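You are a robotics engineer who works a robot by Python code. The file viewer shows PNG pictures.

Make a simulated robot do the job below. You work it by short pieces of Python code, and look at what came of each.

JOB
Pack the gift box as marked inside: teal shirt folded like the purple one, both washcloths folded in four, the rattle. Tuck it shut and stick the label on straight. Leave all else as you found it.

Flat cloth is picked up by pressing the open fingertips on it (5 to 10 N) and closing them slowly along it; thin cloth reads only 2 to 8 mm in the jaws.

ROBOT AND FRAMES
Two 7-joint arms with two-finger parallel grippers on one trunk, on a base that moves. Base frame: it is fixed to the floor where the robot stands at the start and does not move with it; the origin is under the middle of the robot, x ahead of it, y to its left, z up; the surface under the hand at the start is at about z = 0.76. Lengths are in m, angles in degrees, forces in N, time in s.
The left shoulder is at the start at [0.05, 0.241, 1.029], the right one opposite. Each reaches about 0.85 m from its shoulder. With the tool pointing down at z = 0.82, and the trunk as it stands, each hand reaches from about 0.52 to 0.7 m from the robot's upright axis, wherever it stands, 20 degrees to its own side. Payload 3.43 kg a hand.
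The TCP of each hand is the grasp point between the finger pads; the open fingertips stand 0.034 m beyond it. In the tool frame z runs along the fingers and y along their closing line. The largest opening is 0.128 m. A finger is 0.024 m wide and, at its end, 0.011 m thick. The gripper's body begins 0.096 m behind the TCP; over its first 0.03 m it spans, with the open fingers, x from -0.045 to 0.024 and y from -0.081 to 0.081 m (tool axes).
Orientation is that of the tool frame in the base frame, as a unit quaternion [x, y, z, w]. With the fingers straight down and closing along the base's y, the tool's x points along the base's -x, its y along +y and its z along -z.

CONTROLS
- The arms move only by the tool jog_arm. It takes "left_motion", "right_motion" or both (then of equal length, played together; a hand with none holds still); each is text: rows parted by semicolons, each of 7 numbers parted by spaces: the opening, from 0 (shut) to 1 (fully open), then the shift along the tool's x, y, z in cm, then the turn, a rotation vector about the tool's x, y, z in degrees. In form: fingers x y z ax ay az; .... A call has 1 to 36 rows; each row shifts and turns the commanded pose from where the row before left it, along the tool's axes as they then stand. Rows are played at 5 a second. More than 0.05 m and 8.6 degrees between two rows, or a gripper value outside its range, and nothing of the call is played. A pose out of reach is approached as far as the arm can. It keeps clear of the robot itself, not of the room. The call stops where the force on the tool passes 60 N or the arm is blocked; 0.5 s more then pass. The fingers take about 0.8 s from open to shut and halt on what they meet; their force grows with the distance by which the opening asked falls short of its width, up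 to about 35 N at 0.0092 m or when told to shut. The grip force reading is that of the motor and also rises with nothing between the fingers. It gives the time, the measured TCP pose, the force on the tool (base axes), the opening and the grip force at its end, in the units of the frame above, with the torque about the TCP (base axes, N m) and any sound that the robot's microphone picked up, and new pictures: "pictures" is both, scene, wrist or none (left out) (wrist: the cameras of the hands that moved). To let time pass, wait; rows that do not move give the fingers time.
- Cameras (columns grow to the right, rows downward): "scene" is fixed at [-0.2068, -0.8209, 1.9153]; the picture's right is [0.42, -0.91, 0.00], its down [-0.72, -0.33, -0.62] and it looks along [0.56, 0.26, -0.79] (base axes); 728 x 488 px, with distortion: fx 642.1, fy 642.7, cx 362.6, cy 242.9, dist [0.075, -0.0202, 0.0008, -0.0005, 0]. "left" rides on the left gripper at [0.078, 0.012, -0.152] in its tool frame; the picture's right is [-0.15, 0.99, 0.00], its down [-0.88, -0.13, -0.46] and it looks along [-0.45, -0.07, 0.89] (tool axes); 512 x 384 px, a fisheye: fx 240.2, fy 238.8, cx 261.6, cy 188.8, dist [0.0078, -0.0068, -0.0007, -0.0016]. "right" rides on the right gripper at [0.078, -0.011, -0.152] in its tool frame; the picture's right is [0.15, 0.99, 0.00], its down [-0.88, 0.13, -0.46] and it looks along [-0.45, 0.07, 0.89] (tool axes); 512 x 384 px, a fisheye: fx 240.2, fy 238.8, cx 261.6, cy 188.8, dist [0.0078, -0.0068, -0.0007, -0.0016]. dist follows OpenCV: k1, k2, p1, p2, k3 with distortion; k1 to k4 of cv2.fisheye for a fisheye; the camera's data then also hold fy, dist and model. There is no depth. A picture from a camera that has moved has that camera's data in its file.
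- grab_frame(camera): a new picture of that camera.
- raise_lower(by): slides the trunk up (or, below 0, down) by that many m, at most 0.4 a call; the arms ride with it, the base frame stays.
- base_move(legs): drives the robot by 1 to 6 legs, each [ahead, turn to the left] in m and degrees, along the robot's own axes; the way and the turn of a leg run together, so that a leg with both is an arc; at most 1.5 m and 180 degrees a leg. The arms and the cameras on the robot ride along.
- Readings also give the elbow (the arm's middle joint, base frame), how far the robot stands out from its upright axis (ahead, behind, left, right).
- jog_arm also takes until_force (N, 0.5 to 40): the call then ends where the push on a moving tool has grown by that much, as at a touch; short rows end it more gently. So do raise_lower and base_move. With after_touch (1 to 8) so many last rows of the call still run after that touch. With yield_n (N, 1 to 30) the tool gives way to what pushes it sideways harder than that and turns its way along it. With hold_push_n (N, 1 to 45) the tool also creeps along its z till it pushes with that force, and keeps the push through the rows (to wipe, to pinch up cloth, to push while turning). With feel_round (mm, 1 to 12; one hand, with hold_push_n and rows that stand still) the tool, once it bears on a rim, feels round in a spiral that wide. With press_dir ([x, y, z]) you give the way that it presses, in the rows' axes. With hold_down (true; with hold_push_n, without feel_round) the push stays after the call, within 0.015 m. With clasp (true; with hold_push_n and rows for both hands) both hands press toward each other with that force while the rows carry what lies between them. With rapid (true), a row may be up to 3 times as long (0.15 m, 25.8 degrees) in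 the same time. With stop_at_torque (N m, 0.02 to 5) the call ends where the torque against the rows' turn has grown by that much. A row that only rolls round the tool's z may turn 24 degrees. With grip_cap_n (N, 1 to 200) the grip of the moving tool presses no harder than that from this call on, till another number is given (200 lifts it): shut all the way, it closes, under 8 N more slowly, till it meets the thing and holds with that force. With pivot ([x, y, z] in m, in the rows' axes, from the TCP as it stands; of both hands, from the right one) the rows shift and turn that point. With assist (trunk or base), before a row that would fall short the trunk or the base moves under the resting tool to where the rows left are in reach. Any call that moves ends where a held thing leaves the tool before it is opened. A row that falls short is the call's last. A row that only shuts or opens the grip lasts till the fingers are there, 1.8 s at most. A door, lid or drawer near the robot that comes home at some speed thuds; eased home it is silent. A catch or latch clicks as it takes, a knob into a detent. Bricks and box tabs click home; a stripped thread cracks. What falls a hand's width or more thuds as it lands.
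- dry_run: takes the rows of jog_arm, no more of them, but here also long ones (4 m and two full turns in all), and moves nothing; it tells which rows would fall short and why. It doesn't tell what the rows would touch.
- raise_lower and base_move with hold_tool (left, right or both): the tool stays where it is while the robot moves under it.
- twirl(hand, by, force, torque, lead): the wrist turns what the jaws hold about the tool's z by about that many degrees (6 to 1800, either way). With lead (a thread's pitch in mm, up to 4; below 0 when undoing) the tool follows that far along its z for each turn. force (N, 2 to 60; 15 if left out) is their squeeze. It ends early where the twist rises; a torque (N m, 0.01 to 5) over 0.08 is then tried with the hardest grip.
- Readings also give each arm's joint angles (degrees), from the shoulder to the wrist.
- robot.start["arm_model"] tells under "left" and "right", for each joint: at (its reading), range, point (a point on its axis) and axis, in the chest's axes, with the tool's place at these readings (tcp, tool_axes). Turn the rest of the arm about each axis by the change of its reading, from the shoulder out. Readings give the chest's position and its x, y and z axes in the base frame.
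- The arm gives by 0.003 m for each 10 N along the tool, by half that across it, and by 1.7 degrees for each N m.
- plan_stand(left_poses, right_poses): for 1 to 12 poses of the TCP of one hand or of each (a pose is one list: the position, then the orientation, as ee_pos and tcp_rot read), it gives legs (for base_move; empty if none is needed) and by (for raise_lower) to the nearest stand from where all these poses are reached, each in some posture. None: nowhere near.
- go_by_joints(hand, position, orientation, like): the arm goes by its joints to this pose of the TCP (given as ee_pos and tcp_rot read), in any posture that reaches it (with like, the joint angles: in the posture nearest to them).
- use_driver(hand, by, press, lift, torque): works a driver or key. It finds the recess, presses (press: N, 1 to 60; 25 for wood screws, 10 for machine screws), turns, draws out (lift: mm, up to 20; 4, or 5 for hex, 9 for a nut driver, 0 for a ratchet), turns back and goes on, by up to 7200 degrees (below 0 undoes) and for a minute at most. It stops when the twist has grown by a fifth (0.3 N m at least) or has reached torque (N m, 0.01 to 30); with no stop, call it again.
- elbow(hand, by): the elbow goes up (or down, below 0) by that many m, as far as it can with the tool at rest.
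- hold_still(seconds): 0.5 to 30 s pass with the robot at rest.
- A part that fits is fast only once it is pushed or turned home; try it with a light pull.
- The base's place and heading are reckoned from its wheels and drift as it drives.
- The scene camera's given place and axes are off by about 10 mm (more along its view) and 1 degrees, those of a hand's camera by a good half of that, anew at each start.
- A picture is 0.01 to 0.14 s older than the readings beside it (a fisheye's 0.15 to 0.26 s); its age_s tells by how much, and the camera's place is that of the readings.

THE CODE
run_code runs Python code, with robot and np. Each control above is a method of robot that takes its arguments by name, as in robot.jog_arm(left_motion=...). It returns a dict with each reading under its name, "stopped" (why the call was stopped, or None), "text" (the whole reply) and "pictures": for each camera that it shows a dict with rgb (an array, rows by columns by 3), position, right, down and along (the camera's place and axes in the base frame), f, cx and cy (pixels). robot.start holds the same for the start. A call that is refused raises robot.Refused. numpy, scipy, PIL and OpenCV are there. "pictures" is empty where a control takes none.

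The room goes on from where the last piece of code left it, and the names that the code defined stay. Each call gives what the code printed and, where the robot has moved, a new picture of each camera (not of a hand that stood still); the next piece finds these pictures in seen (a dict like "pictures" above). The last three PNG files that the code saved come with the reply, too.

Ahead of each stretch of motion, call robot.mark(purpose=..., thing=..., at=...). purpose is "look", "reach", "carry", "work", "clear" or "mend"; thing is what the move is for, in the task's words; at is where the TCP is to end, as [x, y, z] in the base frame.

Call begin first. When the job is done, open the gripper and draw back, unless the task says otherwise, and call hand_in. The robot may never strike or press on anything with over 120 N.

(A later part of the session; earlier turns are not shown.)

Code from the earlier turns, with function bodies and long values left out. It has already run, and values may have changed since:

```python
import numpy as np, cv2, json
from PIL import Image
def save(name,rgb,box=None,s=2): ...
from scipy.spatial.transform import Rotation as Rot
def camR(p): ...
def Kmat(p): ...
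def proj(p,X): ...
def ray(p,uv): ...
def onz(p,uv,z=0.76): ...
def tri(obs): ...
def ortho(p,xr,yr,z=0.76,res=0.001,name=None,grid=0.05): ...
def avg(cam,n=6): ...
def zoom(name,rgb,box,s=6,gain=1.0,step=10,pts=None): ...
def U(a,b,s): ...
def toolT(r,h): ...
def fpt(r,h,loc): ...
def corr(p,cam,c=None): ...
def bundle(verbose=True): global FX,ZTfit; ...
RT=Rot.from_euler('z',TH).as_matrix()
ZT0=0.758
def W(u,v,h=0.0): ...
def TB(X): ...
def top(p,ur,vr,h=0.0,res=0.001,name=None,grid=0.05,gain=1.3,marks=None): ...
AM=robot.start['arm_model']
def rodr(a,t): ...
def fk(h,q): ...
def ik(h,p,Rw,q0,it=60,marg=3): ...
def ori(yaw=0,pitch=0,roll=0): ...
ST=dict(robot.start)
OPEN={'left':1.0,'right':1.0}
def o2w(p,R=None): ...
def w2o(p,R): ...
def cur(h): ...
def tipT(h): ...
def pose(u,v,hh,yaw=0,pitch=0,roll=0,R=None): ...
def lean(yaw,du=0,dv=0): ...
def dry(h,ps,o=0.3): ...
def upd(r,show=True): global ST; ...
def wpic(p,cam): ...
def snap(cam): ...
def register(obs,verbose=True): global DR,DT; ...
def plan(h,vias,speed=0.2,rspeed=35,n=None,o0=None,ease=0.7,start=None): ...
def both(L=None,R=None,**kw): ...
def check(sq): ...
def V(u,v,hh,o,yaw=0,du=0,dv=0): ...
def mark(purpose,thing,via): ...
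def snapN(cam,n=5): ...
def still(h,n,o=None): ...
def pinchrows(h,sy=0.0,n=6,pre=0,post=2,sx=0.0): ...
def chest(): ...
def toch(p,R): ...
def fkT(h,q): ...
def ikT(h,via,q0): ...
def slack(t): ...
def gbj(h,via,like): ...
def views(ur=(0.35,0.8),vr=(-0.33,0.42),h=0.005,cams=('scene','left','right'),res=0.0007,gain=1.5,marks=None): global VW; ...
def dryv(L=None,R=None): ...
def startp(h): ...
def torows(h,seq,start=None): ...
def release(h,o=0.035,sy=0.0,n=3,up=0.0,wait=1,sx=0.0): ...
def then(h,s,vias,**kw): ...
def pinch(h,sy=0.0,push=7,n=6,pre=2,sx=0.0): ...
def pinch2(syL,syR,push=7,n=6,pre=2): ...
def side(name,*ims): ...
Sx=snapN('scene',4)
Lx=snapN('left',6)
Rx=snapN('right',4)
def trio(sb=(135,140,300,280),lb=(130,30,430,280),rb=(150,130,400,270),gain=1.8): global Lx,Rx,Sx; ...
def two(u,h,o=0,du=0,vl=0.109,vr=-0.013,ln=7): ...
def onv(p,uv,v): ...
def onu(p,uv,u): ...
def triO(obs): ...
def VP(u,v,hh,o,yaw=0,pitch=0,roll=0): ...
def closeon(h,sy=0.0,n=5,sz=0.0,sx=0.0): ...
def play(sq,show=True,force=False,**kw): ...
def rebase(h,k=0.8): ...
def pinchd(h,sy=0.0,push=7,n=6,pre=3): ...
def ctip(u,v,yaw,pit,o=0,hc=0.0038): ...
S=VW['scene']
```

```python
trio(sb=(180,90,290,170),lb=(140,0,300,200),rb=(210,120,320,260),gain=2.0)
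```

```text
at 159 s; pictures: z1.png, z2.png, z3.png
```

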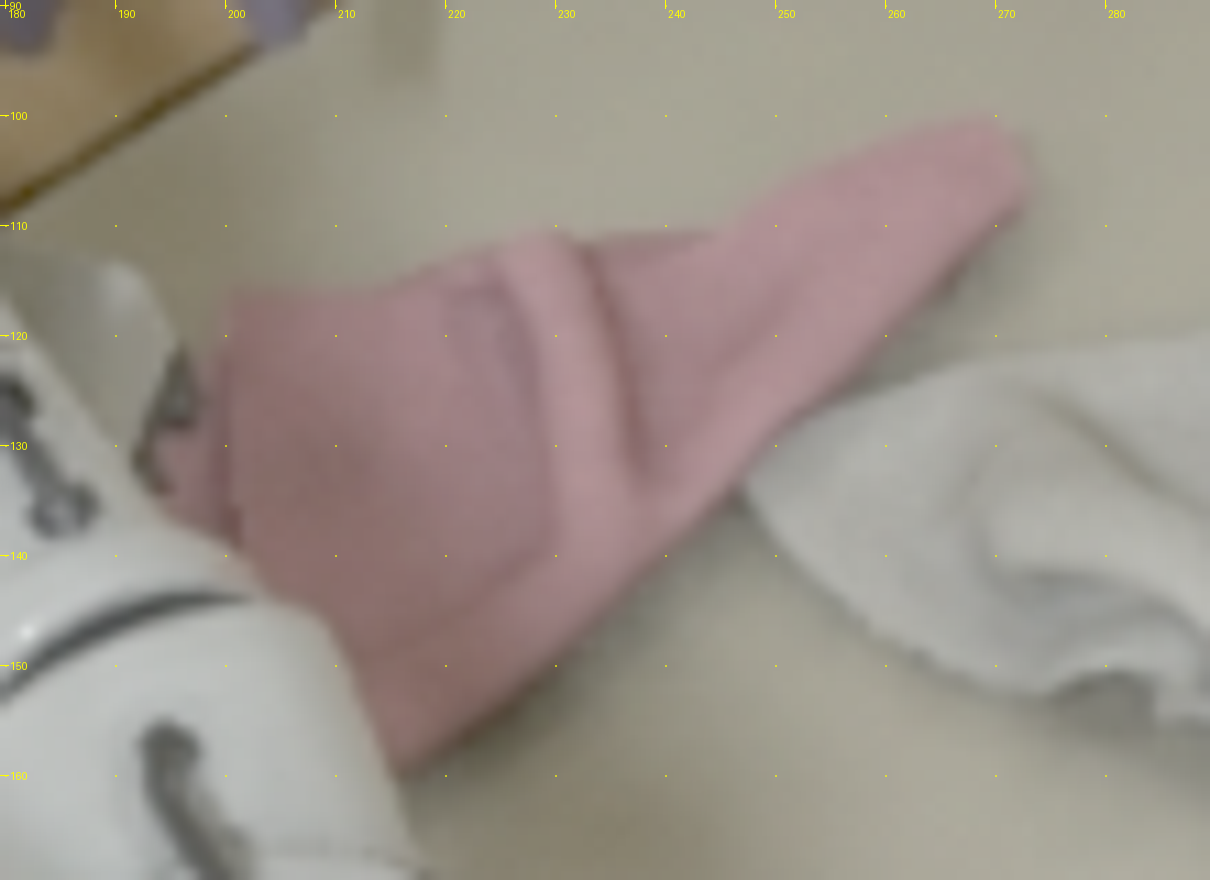

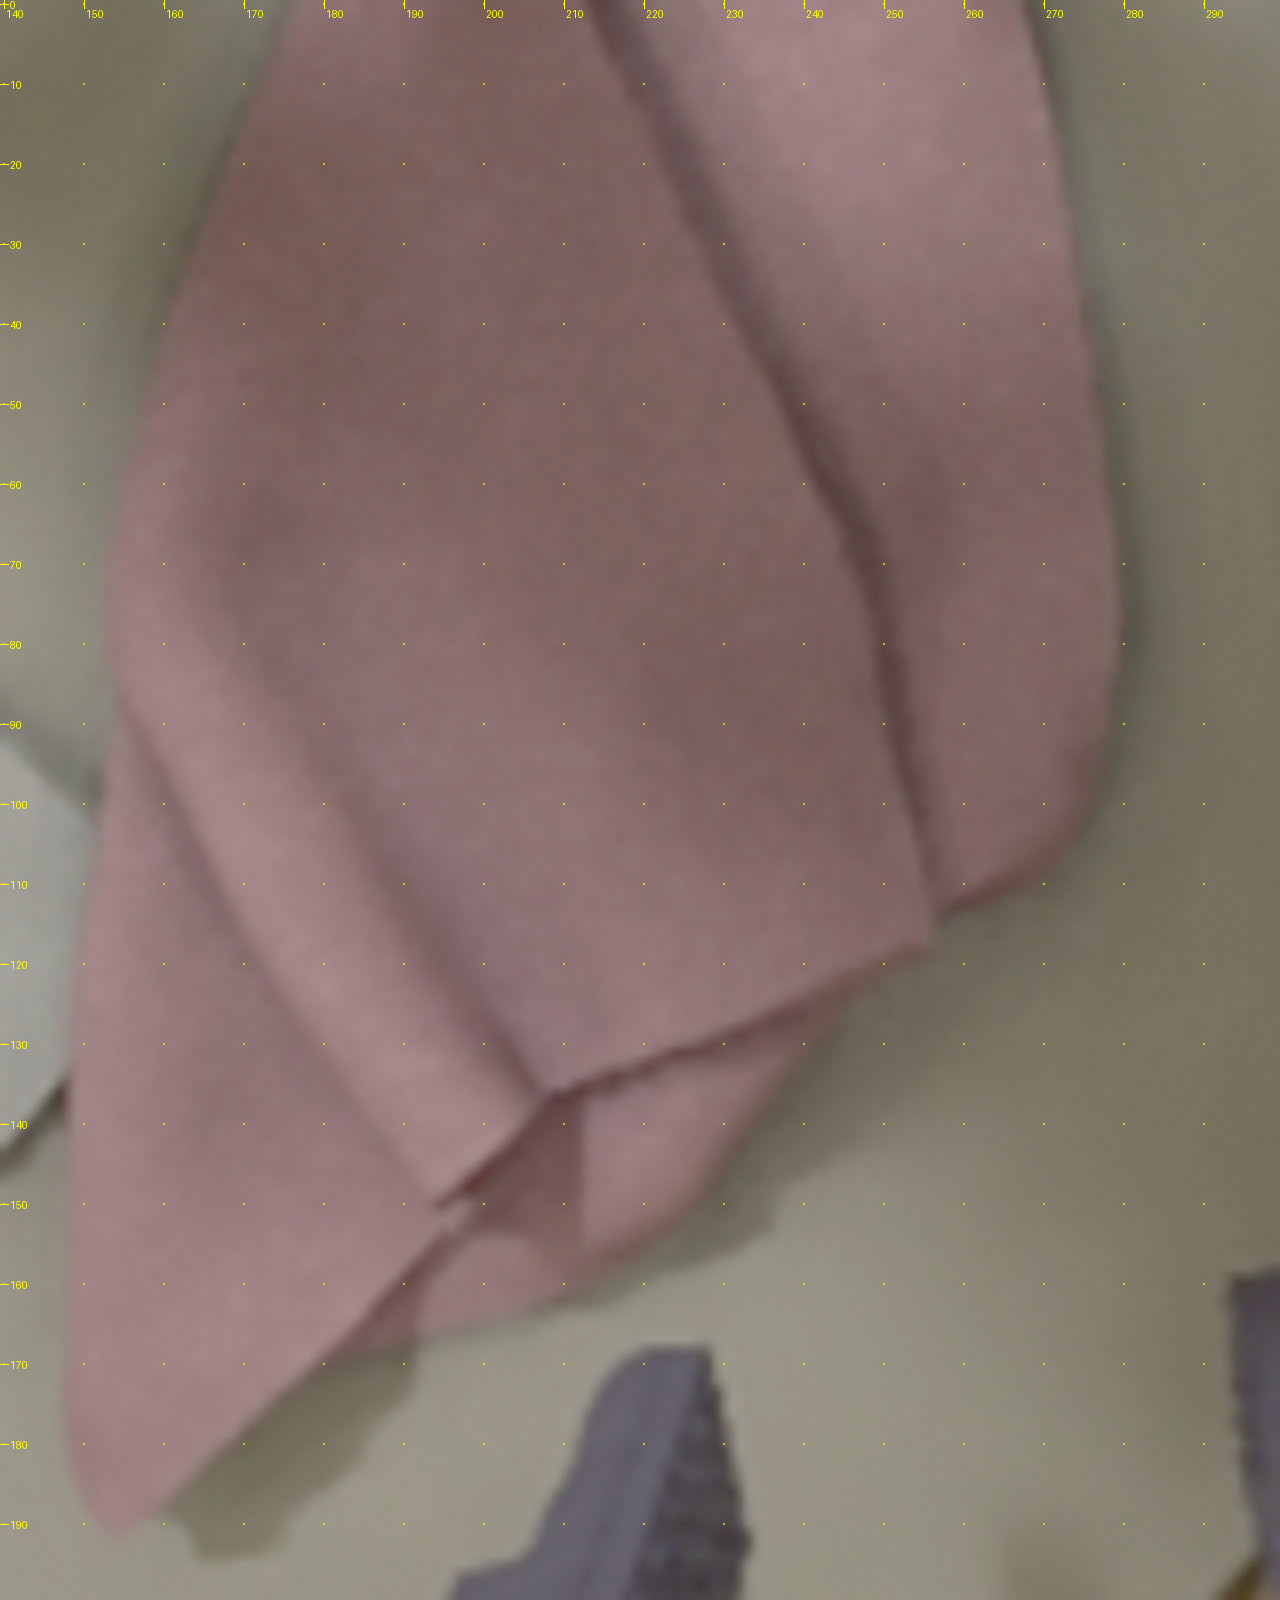

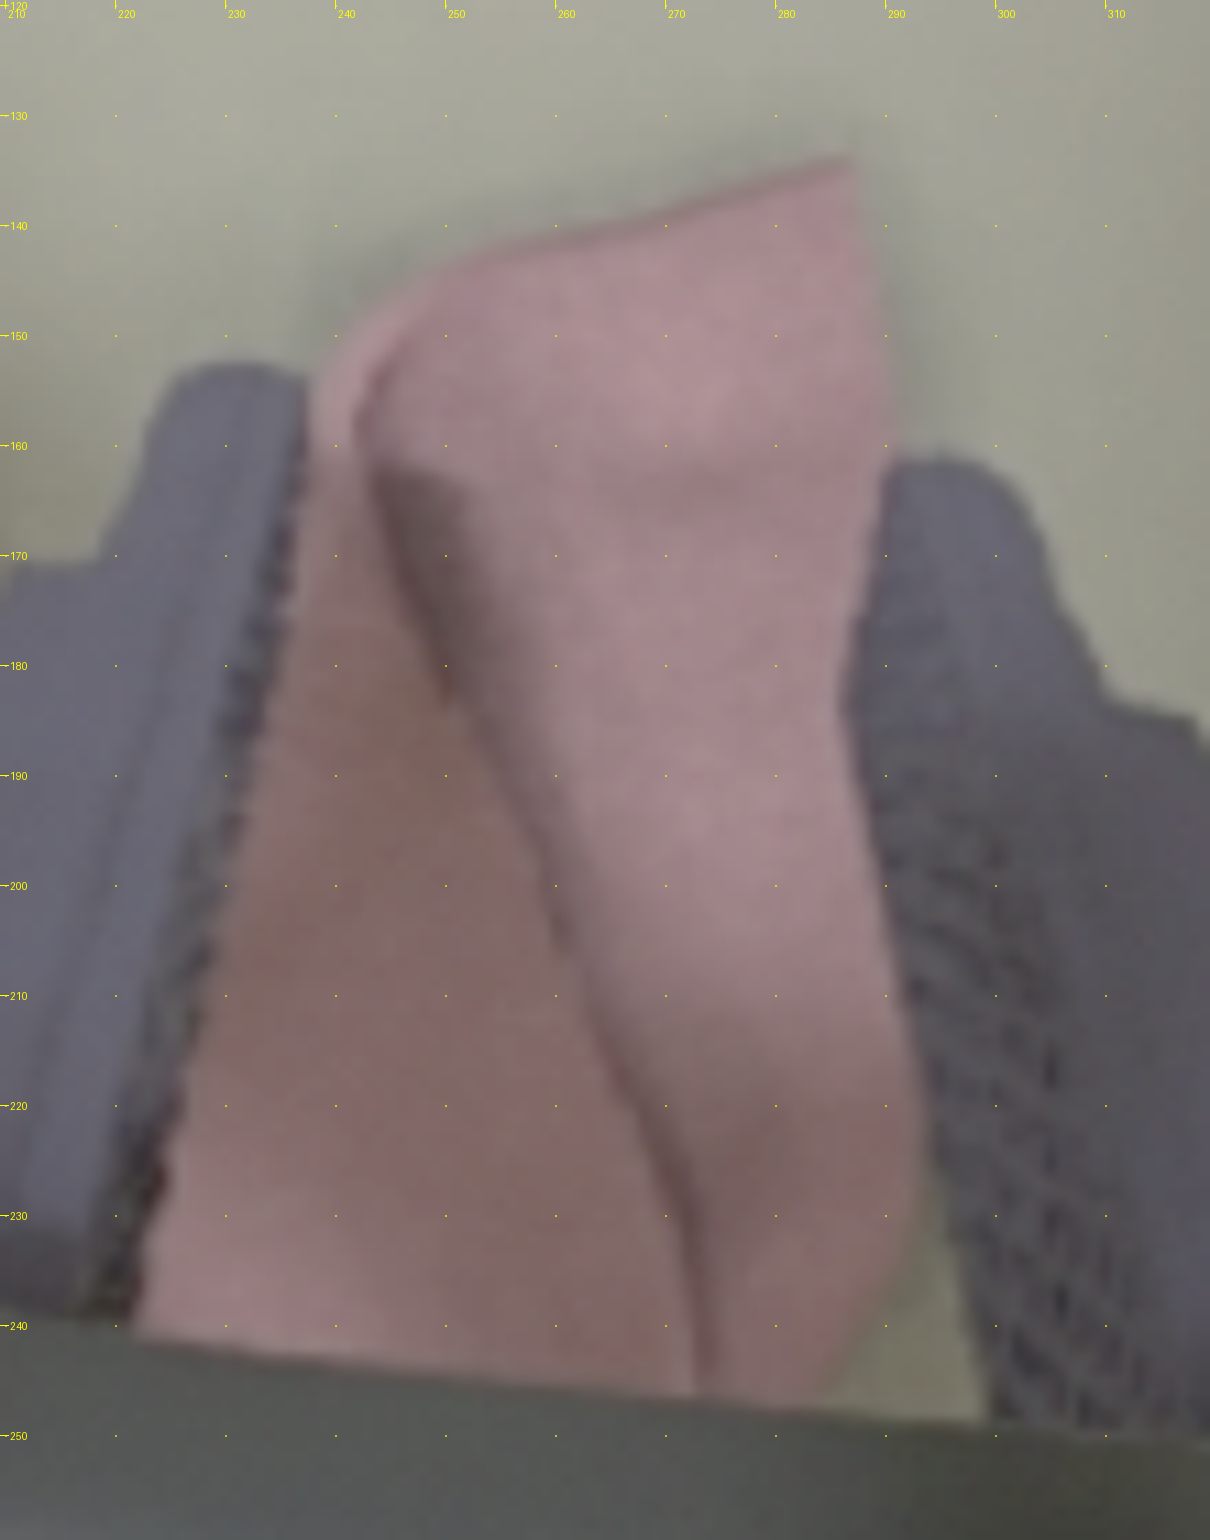

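```python
for nm,a,b in(('P2',(200,116.3),(256,118)),('ridgefoot',(225,115.5),(208,136)),('ridge',(229,110.5),(194,150))):
    print(nm,tri([(Sx,a),(Lx,b)]))
for hh in(0.012,0.025):
    print(hh,[TB(onz(Lx,uv,ZT0+hh)).round(4).tolist() for uv in((256,118),(232,128),(208,136),(251,85),(247,68),(230,30))])
    print(hh,[TB(onz(Rx,uv,ZT0+hh)).round(4).tolist() for uv in((273,245),(271,228),(261,207),(250,183))])
print([TB(onz(Rx,uv,ZT0+0.005)).round(4).tolist() for uv in((287,134),(268,139),(250,144),(290,160),(293,222))])
```

```text
P2 (array([0.81292558, 0.10647666, 0.7950766 ]), [0.22930555298632724, 0.6219477700341877])
ridgefoot (array([0.85233102, 0.05807477, 0.78356617]), [0.25150221268927225, 0.6070409248810901])
ridge (array([0.86249994, 0.04813558, 0.79816302]), [0.4099190589446729, 1.0000702343133476])
0.012 [[[0.7692, 0.3151, 0.012]], [[0.7931, 0.2968, 0.012]], [[0.816, 0.2756, 0.012]], [[0.7383, 0.2942, 0.012]], [[0.7239, 0.2827, 0.012]], [[0.6958, 0.2511, 0.012]]]
0.012 [[[0.7544, 0.3061, 0.012]], [[0.7225, 0.2799, 0.012]], [[0.6954, 0.2452, 0.012]], [[0.6695, 0.2127, 0.012]]]
0.025 [[[0.7636, 0.3141, 0.025]], [[0.7861, 0.2968, 0.025]], [[0.8078, 0.2767, 0.025]], [[0.7344, 0.2943, 0.025]], [[0.7207, 0.2835, 0.025]], [[0.6941, 0.2536, 0.025]]]
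0.025 [[[0.7397, 0.2956, 0.025]], [[0.7097, 0.271, 0.025]], [[0.6843, 0.2384, 0.025]], [[0.6599, 0.2078, 0.025]]]
[[[0.5959, 0.2117, 0.005]], [[0.6123, 0.1989, 0.005]], [[0.6283, 0.1865, 0.005]], [[0.6204, 0.2343, 0.005]], [[0.7008, 0.3025, 0.005]]]
at 159 s; pictures: none, as the robot has not moved
```

```python
def hpts(p,R,o=0.3):
    "spheres (centre,radius) covering a hand"
    P=[];r=[]
    for y in(-0.055,-0.02,0.02,0.055):
        for z in(-0.122,-0.145):
            P.append([-0.01,y,z]); r.append(0.036)
    for z in(-0.18,-0.21,-0.24): P.append([0,0,z]); r.append(0.047)
    P.append([0.078,0,-0.165]); r.append(0.03); P.append([0.05,0,-0.175]); r.append(0.025)
    for s in(-1,1):
        for z in(0.022,0,-0.03,-0.06,-0.085): P.append([0,s*(o*0.064+0.008),z]); r.append(0.015)
    return p+np.array(P)@R.T,np.array(r)
def gap(a,b):
    A,ra=hpts(*a); B,rb=hpts(*b)
    return float((np.linalg.norm(A[:,None]-B[None],axis=2)-ra[:,None]-rb[None]).min())
def gaps(sq):
    n=len(next(iter(sq.values()))); g=lambda h,i: sq[h][i] if h in sq else (*cur(h),OPEN[h])
    return round(min(gap(g('left',i),g('right',i)) for i in range(n)),3)
a=VP(0.7697,0.2839,0.05,0.036,48,7); b=VP(0.7697,0.2839,0.018,0.036,48,7)
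sq=both([a,b],speed=0.09); print(gaps(sq), gap(V(0.76,0.21,0.115,0,55,12,-5),(*cur('right'),0.3)))
mark('reach','pink washcloth corner',b)
r=play(sq)
Lx=snapN('left',2); zoom('z2.png',Lx['rgb'],(170,70,350,230),6,2.0)
```

```text
0.046 0.03490796648468077
t 161.9 stopped None {}
   left tip [0.769  0.2835 0.0175] open 0.0349 F [ 0.7 -0.4  0.3] err mm [-0.6 -0.2 -0.4] deg 0.41 rows 8 q [94.0, 23.0, -95.0, 45.0, -91.0, 88.0, -109.0]
at 162 s; pictures: scene, left, z2.png
```

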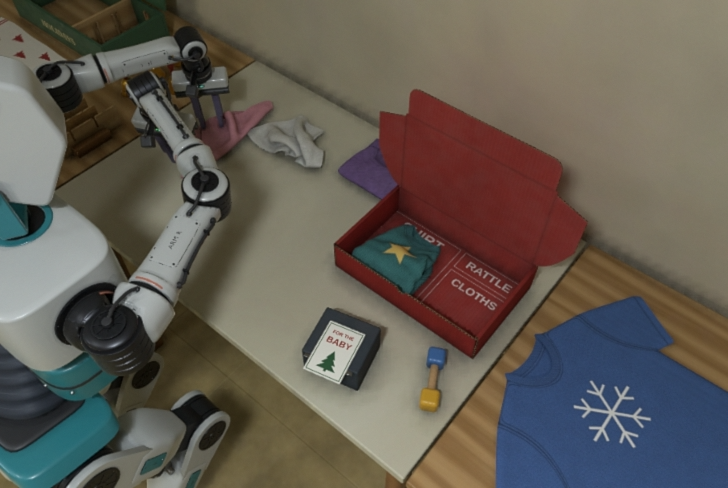

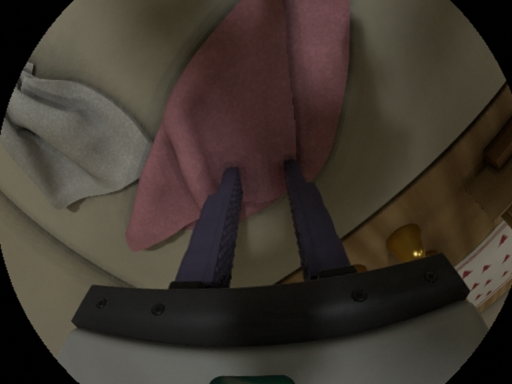

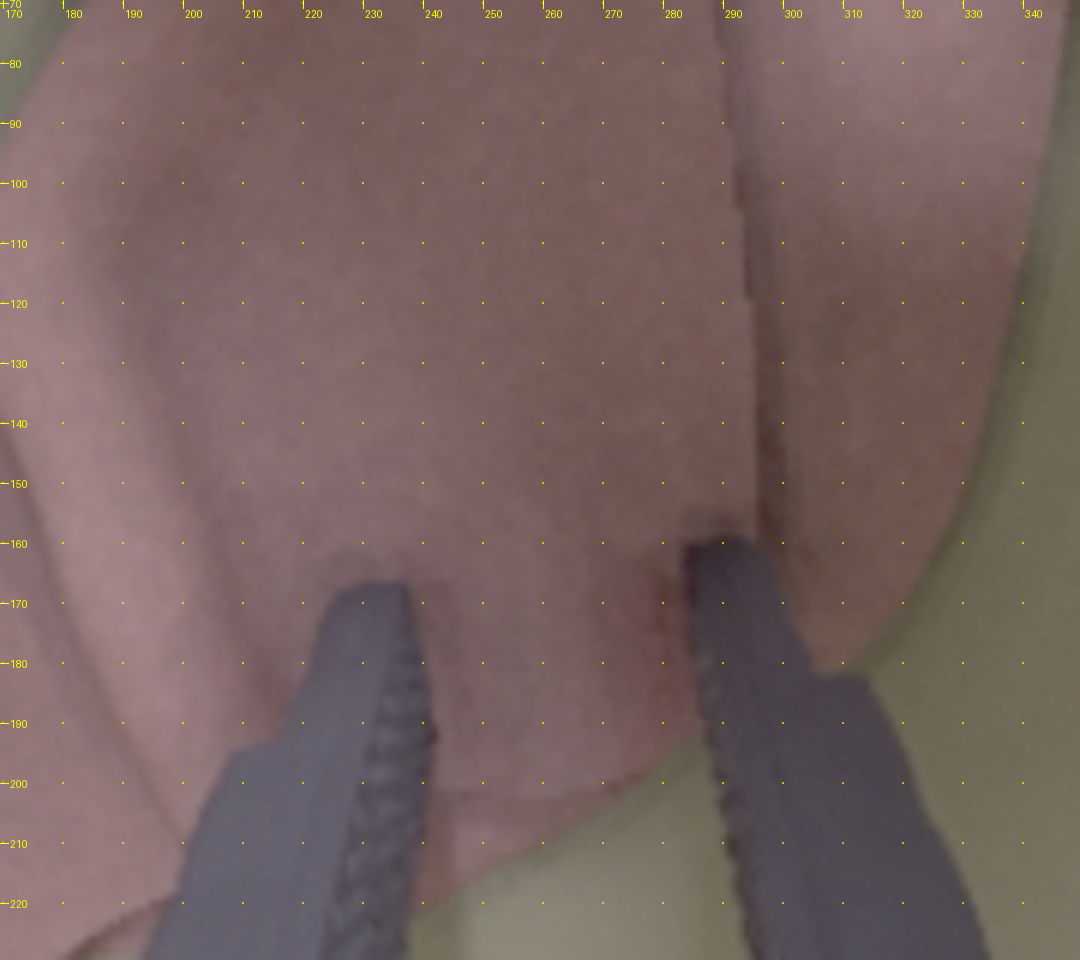

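```python
mark('reach','pink washcloth corner',VP(0.7697,0.2839,0.008,0,48,7))
r=pinch('left',0.0,push=8,n=7,pre=4)
Lx=snapN('left',2); zoom('z2.png',Lx['rgb'],(170,70,350,230),6,2.0)
```

```text
pinch left stopped None tip [0.7698 0.2835 0.0122] open 0.0112 grip 32.6 F [-0.6, -0.7, 8.0]
at 166 s; pictures: scene, left, z2.png
```

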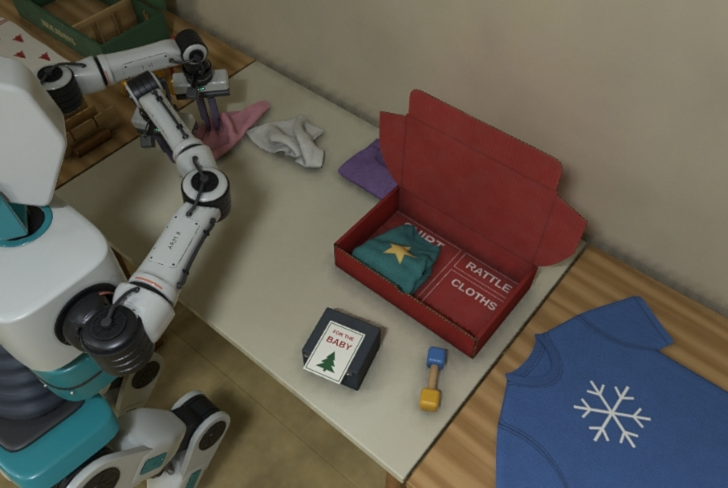

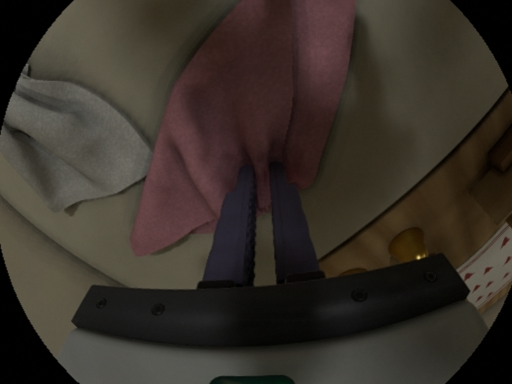

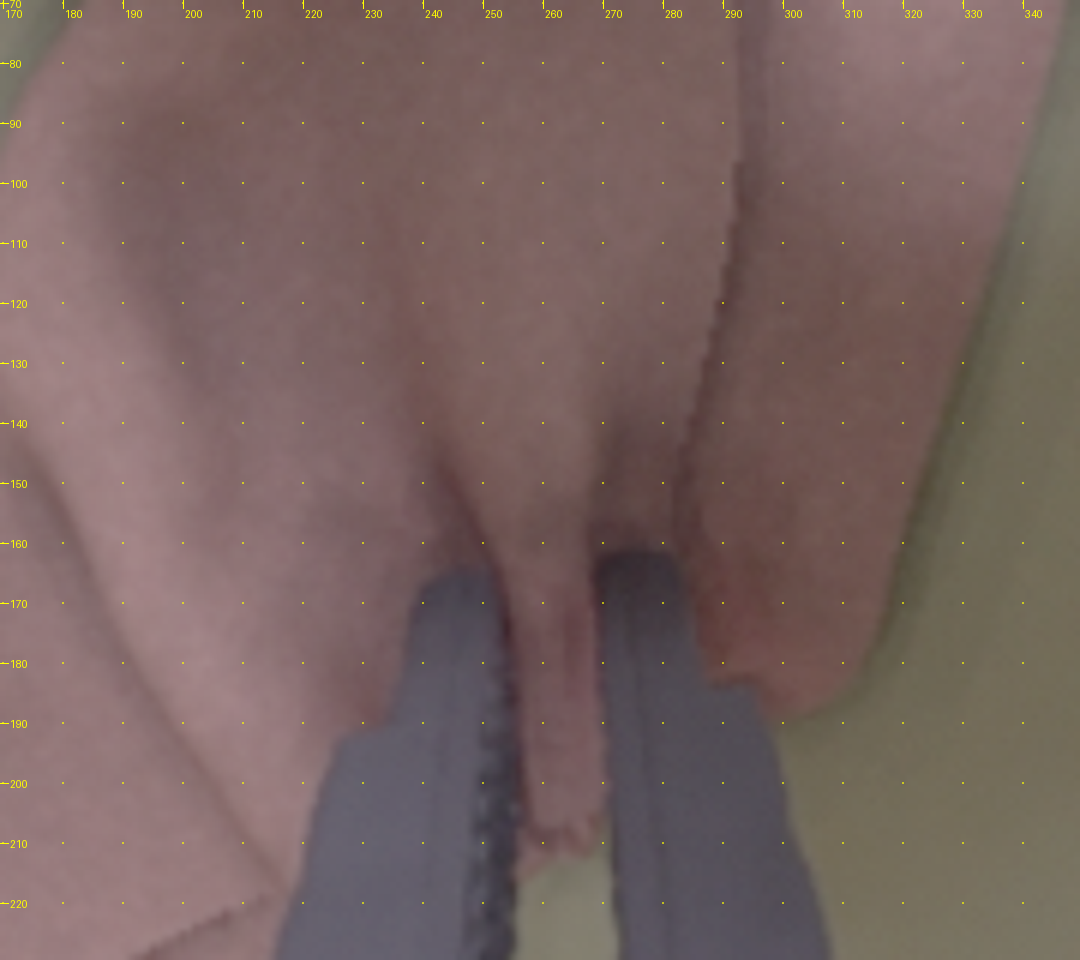

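```python
a=VP(0.768,0.278,0.04,0,48,8); b=V(0.762,0.245,0.10,0,52,10,-2)
sq=both([a,b],speed=0.1); print(gaps(sq))
mark('work','pink washcloth, lift corner to open it',b)
r=play(sq)
trio(sb=(160,60,300,180),lb=(120,20,400,260),rb=(170,100,370,270),gain=2.0)
```

```text
0.038
t 167.9 stopped None {}
   left tip [0.7625 0.2459 0.096 ] open 0.0104 F [ 0.3 -0.4  0.2] err mm [ 0.6  1.  -4. ] deg 0.27 rows 7 q [100.0, 28.0, -90.0, 58.0, -88.0, 89.0, -98.0]
at 169 s; pictures: scene, left, z1.png, z2.png, z3.png
```

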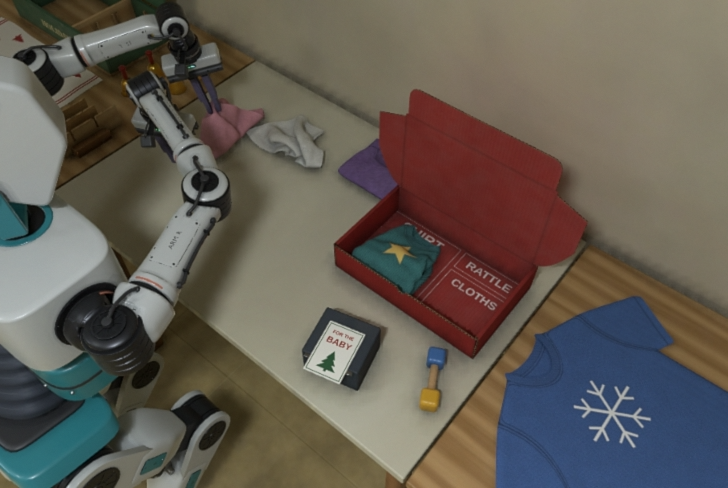

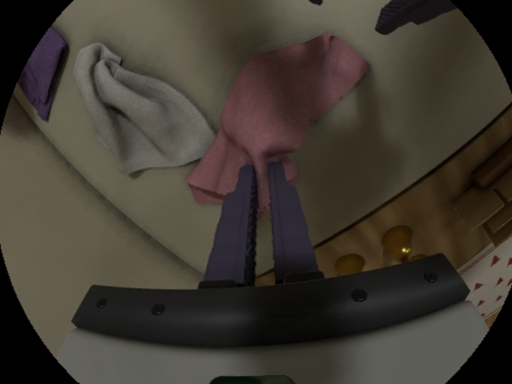

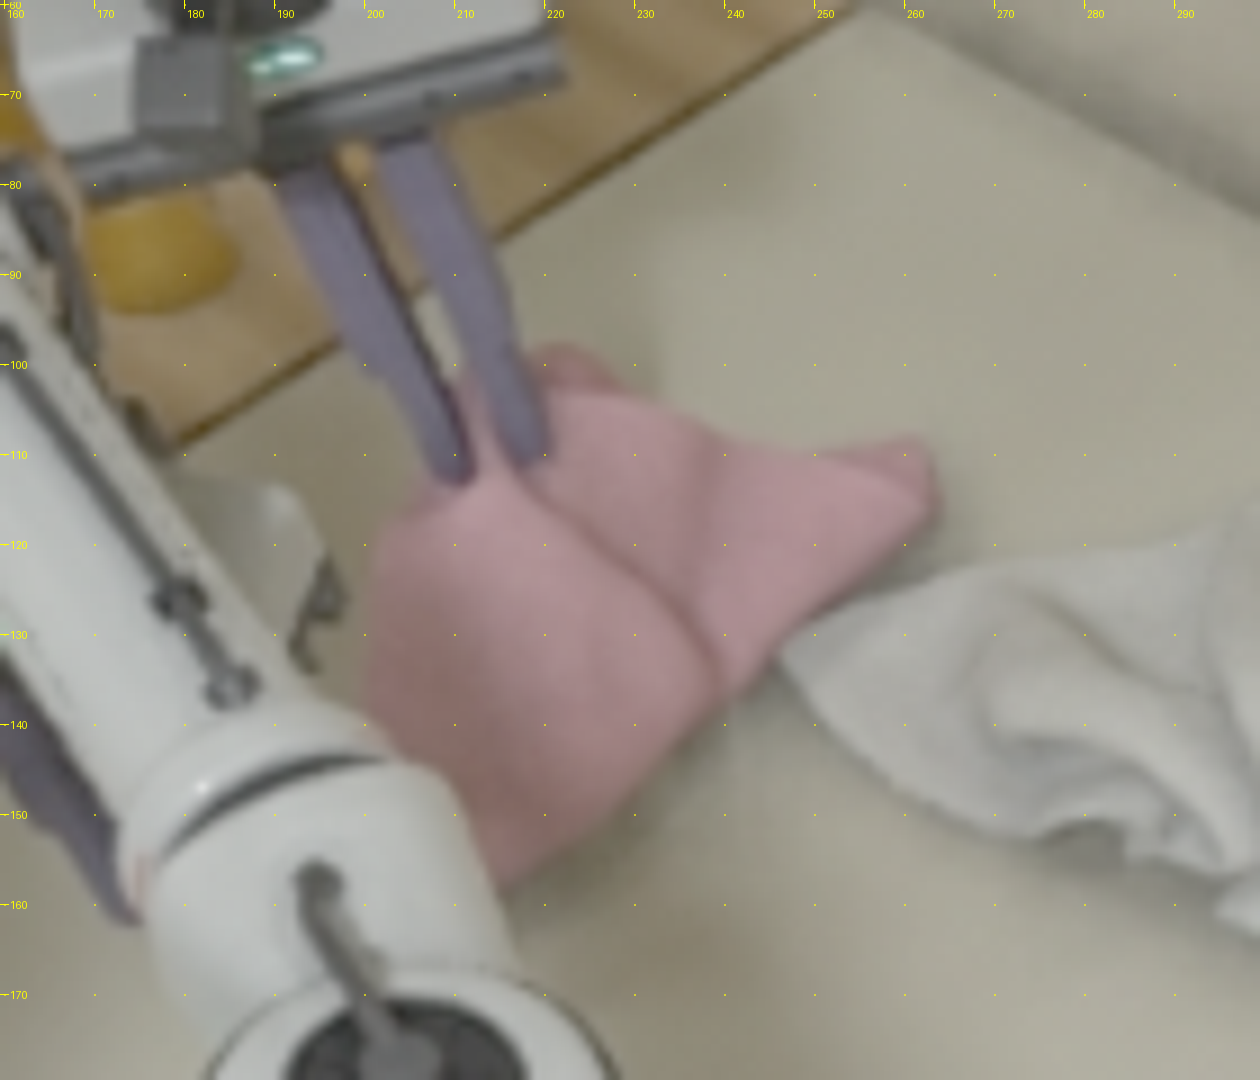

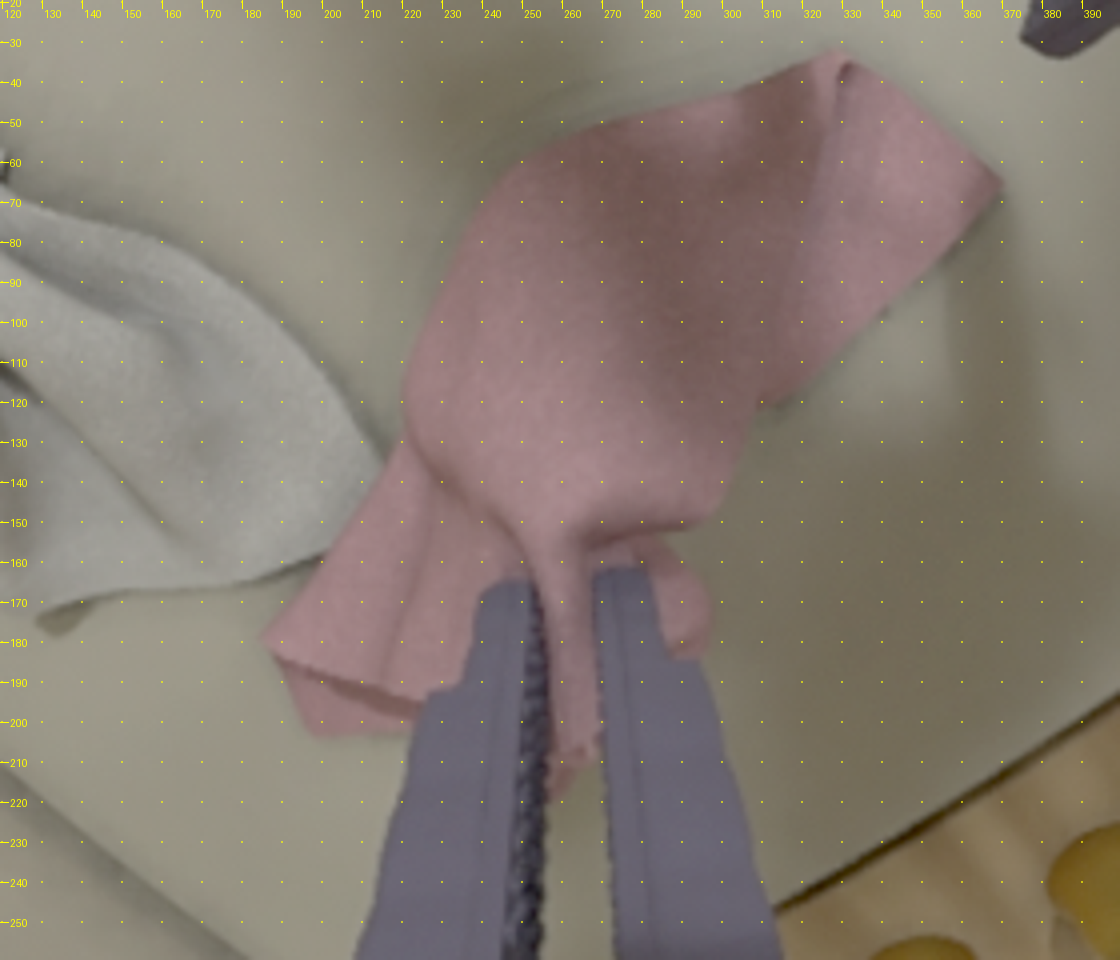

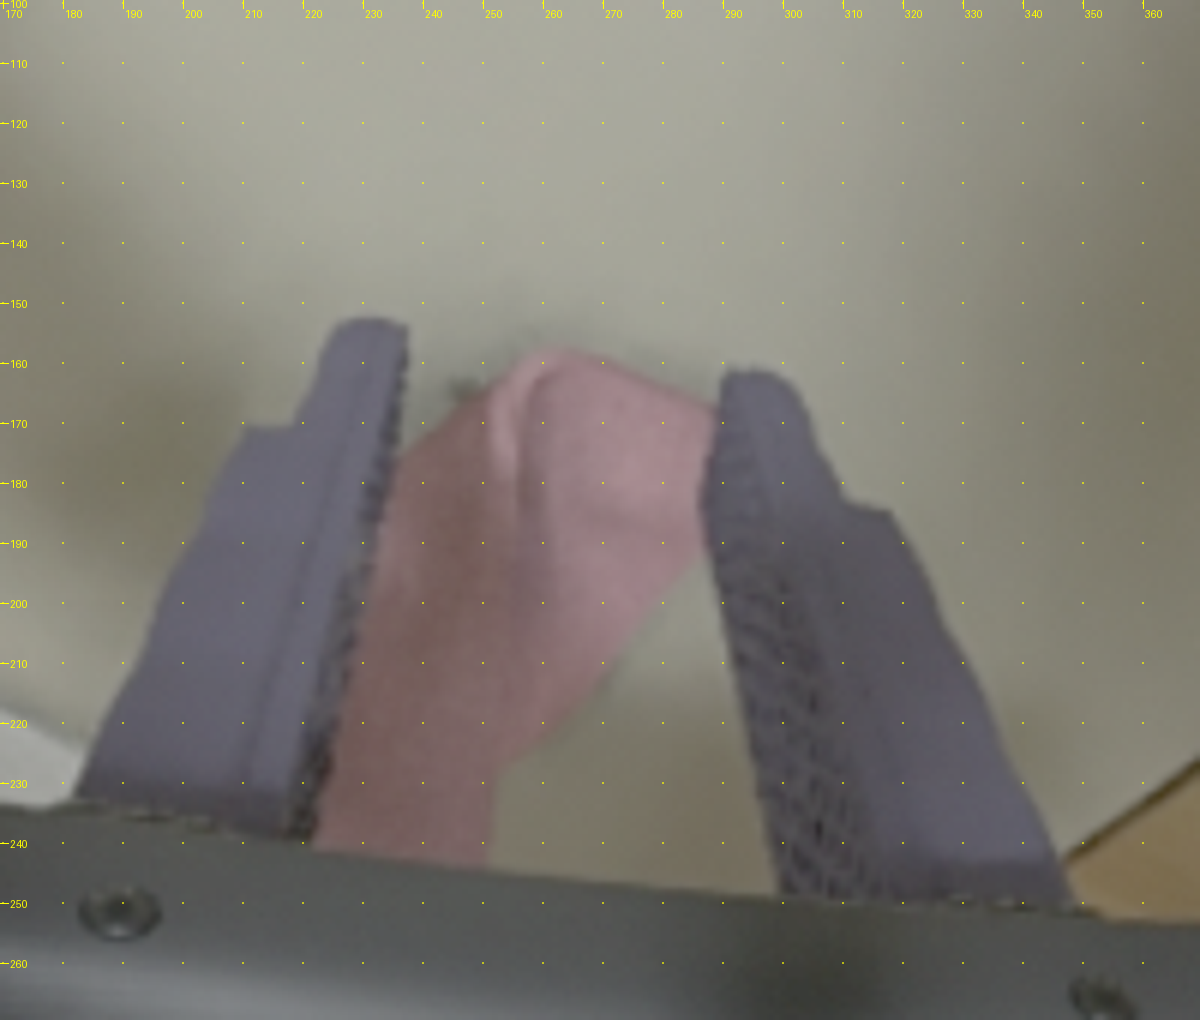

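```python
print([TB(onz(Lx,uv,ZT0+0.005)).round(4).tolist() for uv in((370,65),(350,46),(335,35),(350,90),(325,112),(308,121))])
print([TB(onz(Rx,uv,ZT0+0.005)).round(4).tolist() for uv in((289,167),(265,158),(285,191),(270,212),(253,227))])
for a,b in(((330,36),(258,163)),((328,32),(258,158))): X,e=tri([(Lx,a),(Rx,b)]); print(TB(X).round(4),e)
top(Lx,(0.58,0.8),(0.12,0.34),0.005,0.0003,'o2.png',grid=0.02,gain=1.8)
top(Rx,(0.58,0.8),(0.12,0.34),0.005,0.0003,'o3.png',grid=0.02,gain=1.8)
```

```text
[[[0.6284, 0.253, 0.005]], [[0.6318, 0.2248, 0.005]], [[0.6358, 0.2065, 0.005]], [[0.663, 0.2601, 0.005]], [[0.6995, 0.2613, 0.005]], [[0.7202, 0.2568, 0.005]]]
[[[0.6267, 0.2382, 0.005]], [[0.6322, 0.2089, 0.005]], [[0.6585, 0.2564, 0.005]], [[0.6999, 0.2626, 0.005]], [[0.7398, 0.2607, 0.005]]]
[[0.6406 0.2046 0.008 ]] [0.6572259730032788, 0.5789607276361811]
[[0.6381 0.2014 0.0034]] [1.7862647864718657, 1.5898987719114057]
at 169 s; pictures: o2.png, o3.png
```

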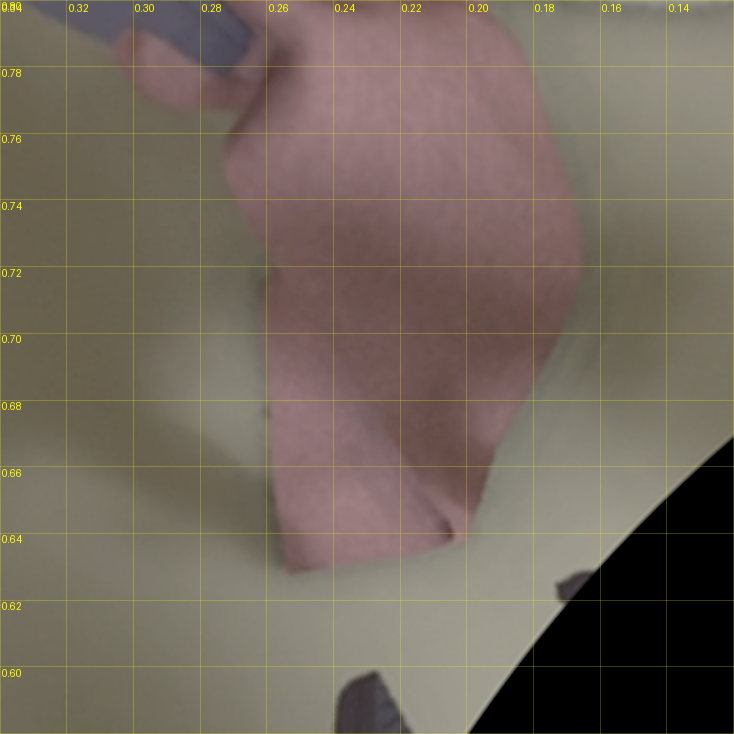

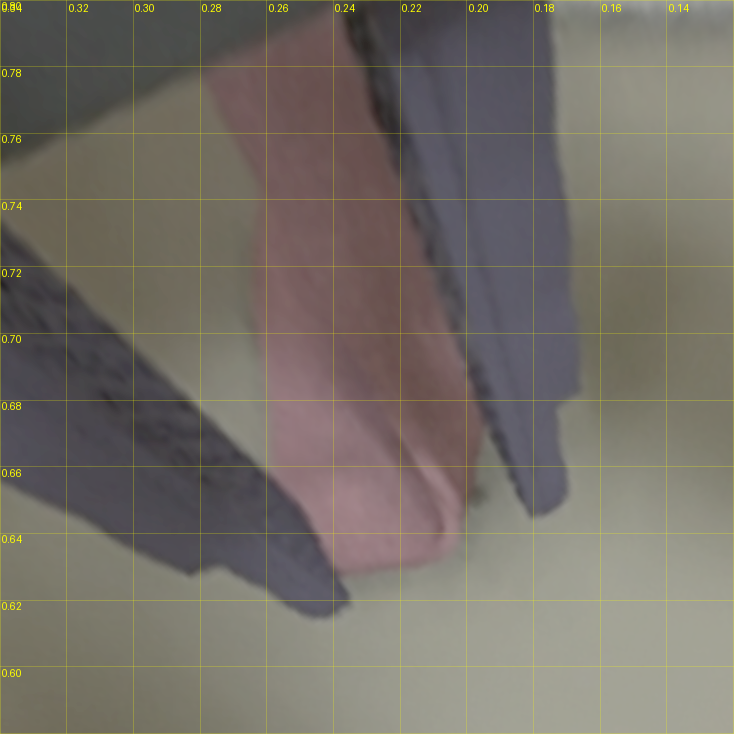

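```python
for h in('left','right'): print(h,AM[h]['range'].tolist())
def VD(u,v,hh,o,az,el,roll=0):
    "fingers point to azimuth az (0=+u,90=+v), el deg below level; roll 0: camera on top, 180: beneath"
    a,e=np.radians([az,el]); z=np.array([np.cos(a)*np.cos(e),np.sin(a)*np.cos(e),-np.sin(e)])
    x=np.array([np.cos(a)*np.sin(e),np.sin(a)*np.sin(e),np.cos(e)]); y=np.cross(z,x)
    R=RT@np.stack([x,y,z],1)@Rot.from_euler('z',roll,degrees=True).as_matrix()
    p,R=pose(u,v,hh,R=R); return (p,R,o/0.128)
qR=ST['right_joint angles']; qL=ST['left_joint angles']
def elb(h,q):
    P,R,pts,axs=fk(h,q); c=np.array(ST['chest position']); A=np.array(ST['chest axes'])
    return TB(c+pts[3]@A).round(2)
for az in(30,60,90):
  for el in(20,45):
    for roll in(0,180):
        q,e=ikT('right',VD(0.6,0.08,0.14,0.04,az,el,roll),qR); print('R',az,el,roll,q.round(),round(e,3),elb('right',q))
for az in(-30,-60,-90):
  for el in(20,45):
    for roll in(0,180):
        q,e=ikT('left',VD(0.6,0.05,0.14,0.04,az,el,roll),qL); print('L',az,el,roll,q.round(),round(e,3),elb('left',q))
for du in(0,15,30):
    q,e=ikT('left',V(0.62,0.12,0.32,0,55,du,-10),qL); print(du,q.round(),e)
```

```text
left [[-66.0, 170.0], [-23.0, 147.0], [-147.0, 147.0], [2.0, 144.0], [-164.0, 164.0], [-115.0, 115.0], [-172.0, 172.0]]
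right [[-66.0, 170.0], [-23.0, 147.0], [-147.0, 147.0], [2.0, 144.0], [-164.0, 164.0], [-115.0, 115.0], [-172.0, 172.0]]
R 30 20 0 [  5. -20. -33. 134.  -8. -77. 169.] 0.013 [[ 0.21 -0.11 -0.02]]
R 30 20 180 [ 88.  24. -96. 133.  14. -78.  90.] 0.0 [[ 0.46 -0.34  0.25]]
R 30 45 0 [  31.  -20.  -25.  125.    0. -112.  169.] 0.059 [[ 0.33 -0.11  0.03]]
R 30 45 180 [ 94.  20. -81. 119.  56. -81.  71.] 0.0 [[ 0.46 -0.31  0.29]]
R 60 20 0 [ 27.   8. -23. 125.  47. -76. 169.] 0.0 [[ 0.32 -0.26  0.  ]]
R 60 20 180 [ 75.  44. -80. 125.  45. -31.  38.] 0.0 [[ 0.39 -0.43  0.21]]
R 60 45 0 [  43.  -11.  -20.  113.   34. -112.  169.] 0.006 [[ 0.39 -0.16  0.06]]
R 60 45 180 [ 85.  31. -72. 113.  75. -64.  23.] 0.0 [[ 0.44 -0.37  0.25]]
R 90 20 0 [ 55.  30. -46.  96. 106. -61. 135.] 0.0 [[ 0.4  -0.37  0.12]]
R 90 20 180 [ 63.  35. -59.  96. 116. -52. -49.] 0.0 [[ 0.4  -0.39  0.16]]
R 90 45 0 [ 73.  23. -55.  92.  95. -78. 153.] 0.0 [[ 0.45 -0.33  0.19]]
R 90 45 180 [ 79.  26. -63.  92. 101. -72. -28.] 0.0 [[ 0.45 -0.35  0.22]]
L -30 20 0 [  48.   41.  -54.  141. -161.   72.   52.] 0.014 [[0.36 0.44 0.11]]
L -30 20 180 [  48.   41.  -54.  141. -161.   72. -129.] 0.014 [[0.36 0.44 0.11]]
L -30 45 0 [  99.   41.  -85.  130. -118.   72.   65.] 0.0 [[0.42 0.44 0.31]]
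L -30 45 180 [ 105.   41.  -91.  130. -117.   68. -113.] 0.0 [[0.41 0.44 0.33]]
L -60 20 0 [  77.   65.  -83.  128. -105.   20.    9.] 0.0 [[0.32 0.53 0.24]]
L -60 20 180 [  95.   64. -103.  128. -110.   12. -162.] 0.0 [[0.33 0.53 0.28]]
L -60 45 0 [ 94.  51. -82. 119. -90.  54.  11.] 0.0 [[0.38 0.48 0.28]]
L -60 45 180 [  95.   51.  -83.  119.  -90.   54. -169.] 0.0 [[0.38 0.48 0.29]]
L -90 20 0 [ 68.  52. -66.  97. -44.  55. -64.] 0.0 [[0.37 0.49 0.2 ]]
L -90 20 180 [ 122.   41. -143.   97. -156.  -47. -114.] 0.0 [[0.38 0.45 0.38]]
L -90 45 0 [ 88.  44. -75.  97. -62.  68. -40.] 0.0 [[0.41 0.46 0.26]]
L -90 45 180 [ 138.   34. -144.  125.  -94.    2. -169.] 0.108 [[0.36 0.42 0.45]]
0 [124.  18. -86.  55. -62. 112. -78.] 4.520141591130814e-05
15 [121.  27. -77.  78. -73. 104. -67.] 0.00017936981310878839
30 [122.  35. -77.  97. -82.  95. -58.] 5.369007864181544e-05
at 169 s; pictures: none, as the robot has not moved
```

```python
Lv=[V(0.745,0.225,0.20,0,75,17,-4),V(0.715,0.17,0.285,0,120,22,-9),V(0.69,0.10,0.30,0,165,25,-15)]
Rv=[VP(0.585,0.13,0.075,0.045,25,25),VD(0.56,0.0,0.10,0.045,28,35,180)]
sq=both(Lv,Rv,speed=0.18,rspeed=38); print(gaps(sq),len(sq['left']),check(sq))
mark('carry','pink washcloth',Lv[-1])
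r=play(sq)
robot.hold_still(seconds=0.5)
trio(sb=(120,60,330,230),lb=(100,0,420,280),rb=(100,60,420,300),gain=2.0)
```

```text
0.044 17 every row is in reach
t 172.4 stopped None {}
   left tip [0.6908 0.1005 0.3003] open 0.0085 F [-0.6  0.  -0.6] err mm [0.8 0.7 0.3] deg 0.35 rows 17 q [118.0, 29.0, -82.0, 80.0, -80.0, 88.0, 40.0]
   right tip [5.598e-01 5.000e-04 9.930e-02] open 0.0448 F [1.  0.1 0.1] err mm [-0.2  0.6 -0.6] deg 0.17 rows 17 q [86.0, 37.0, -90.0, 143.0, 32.0, -81.0, 82.0]
at 174 s; pictures: scene, right, left, z1.png, z2.png, z3.png
```

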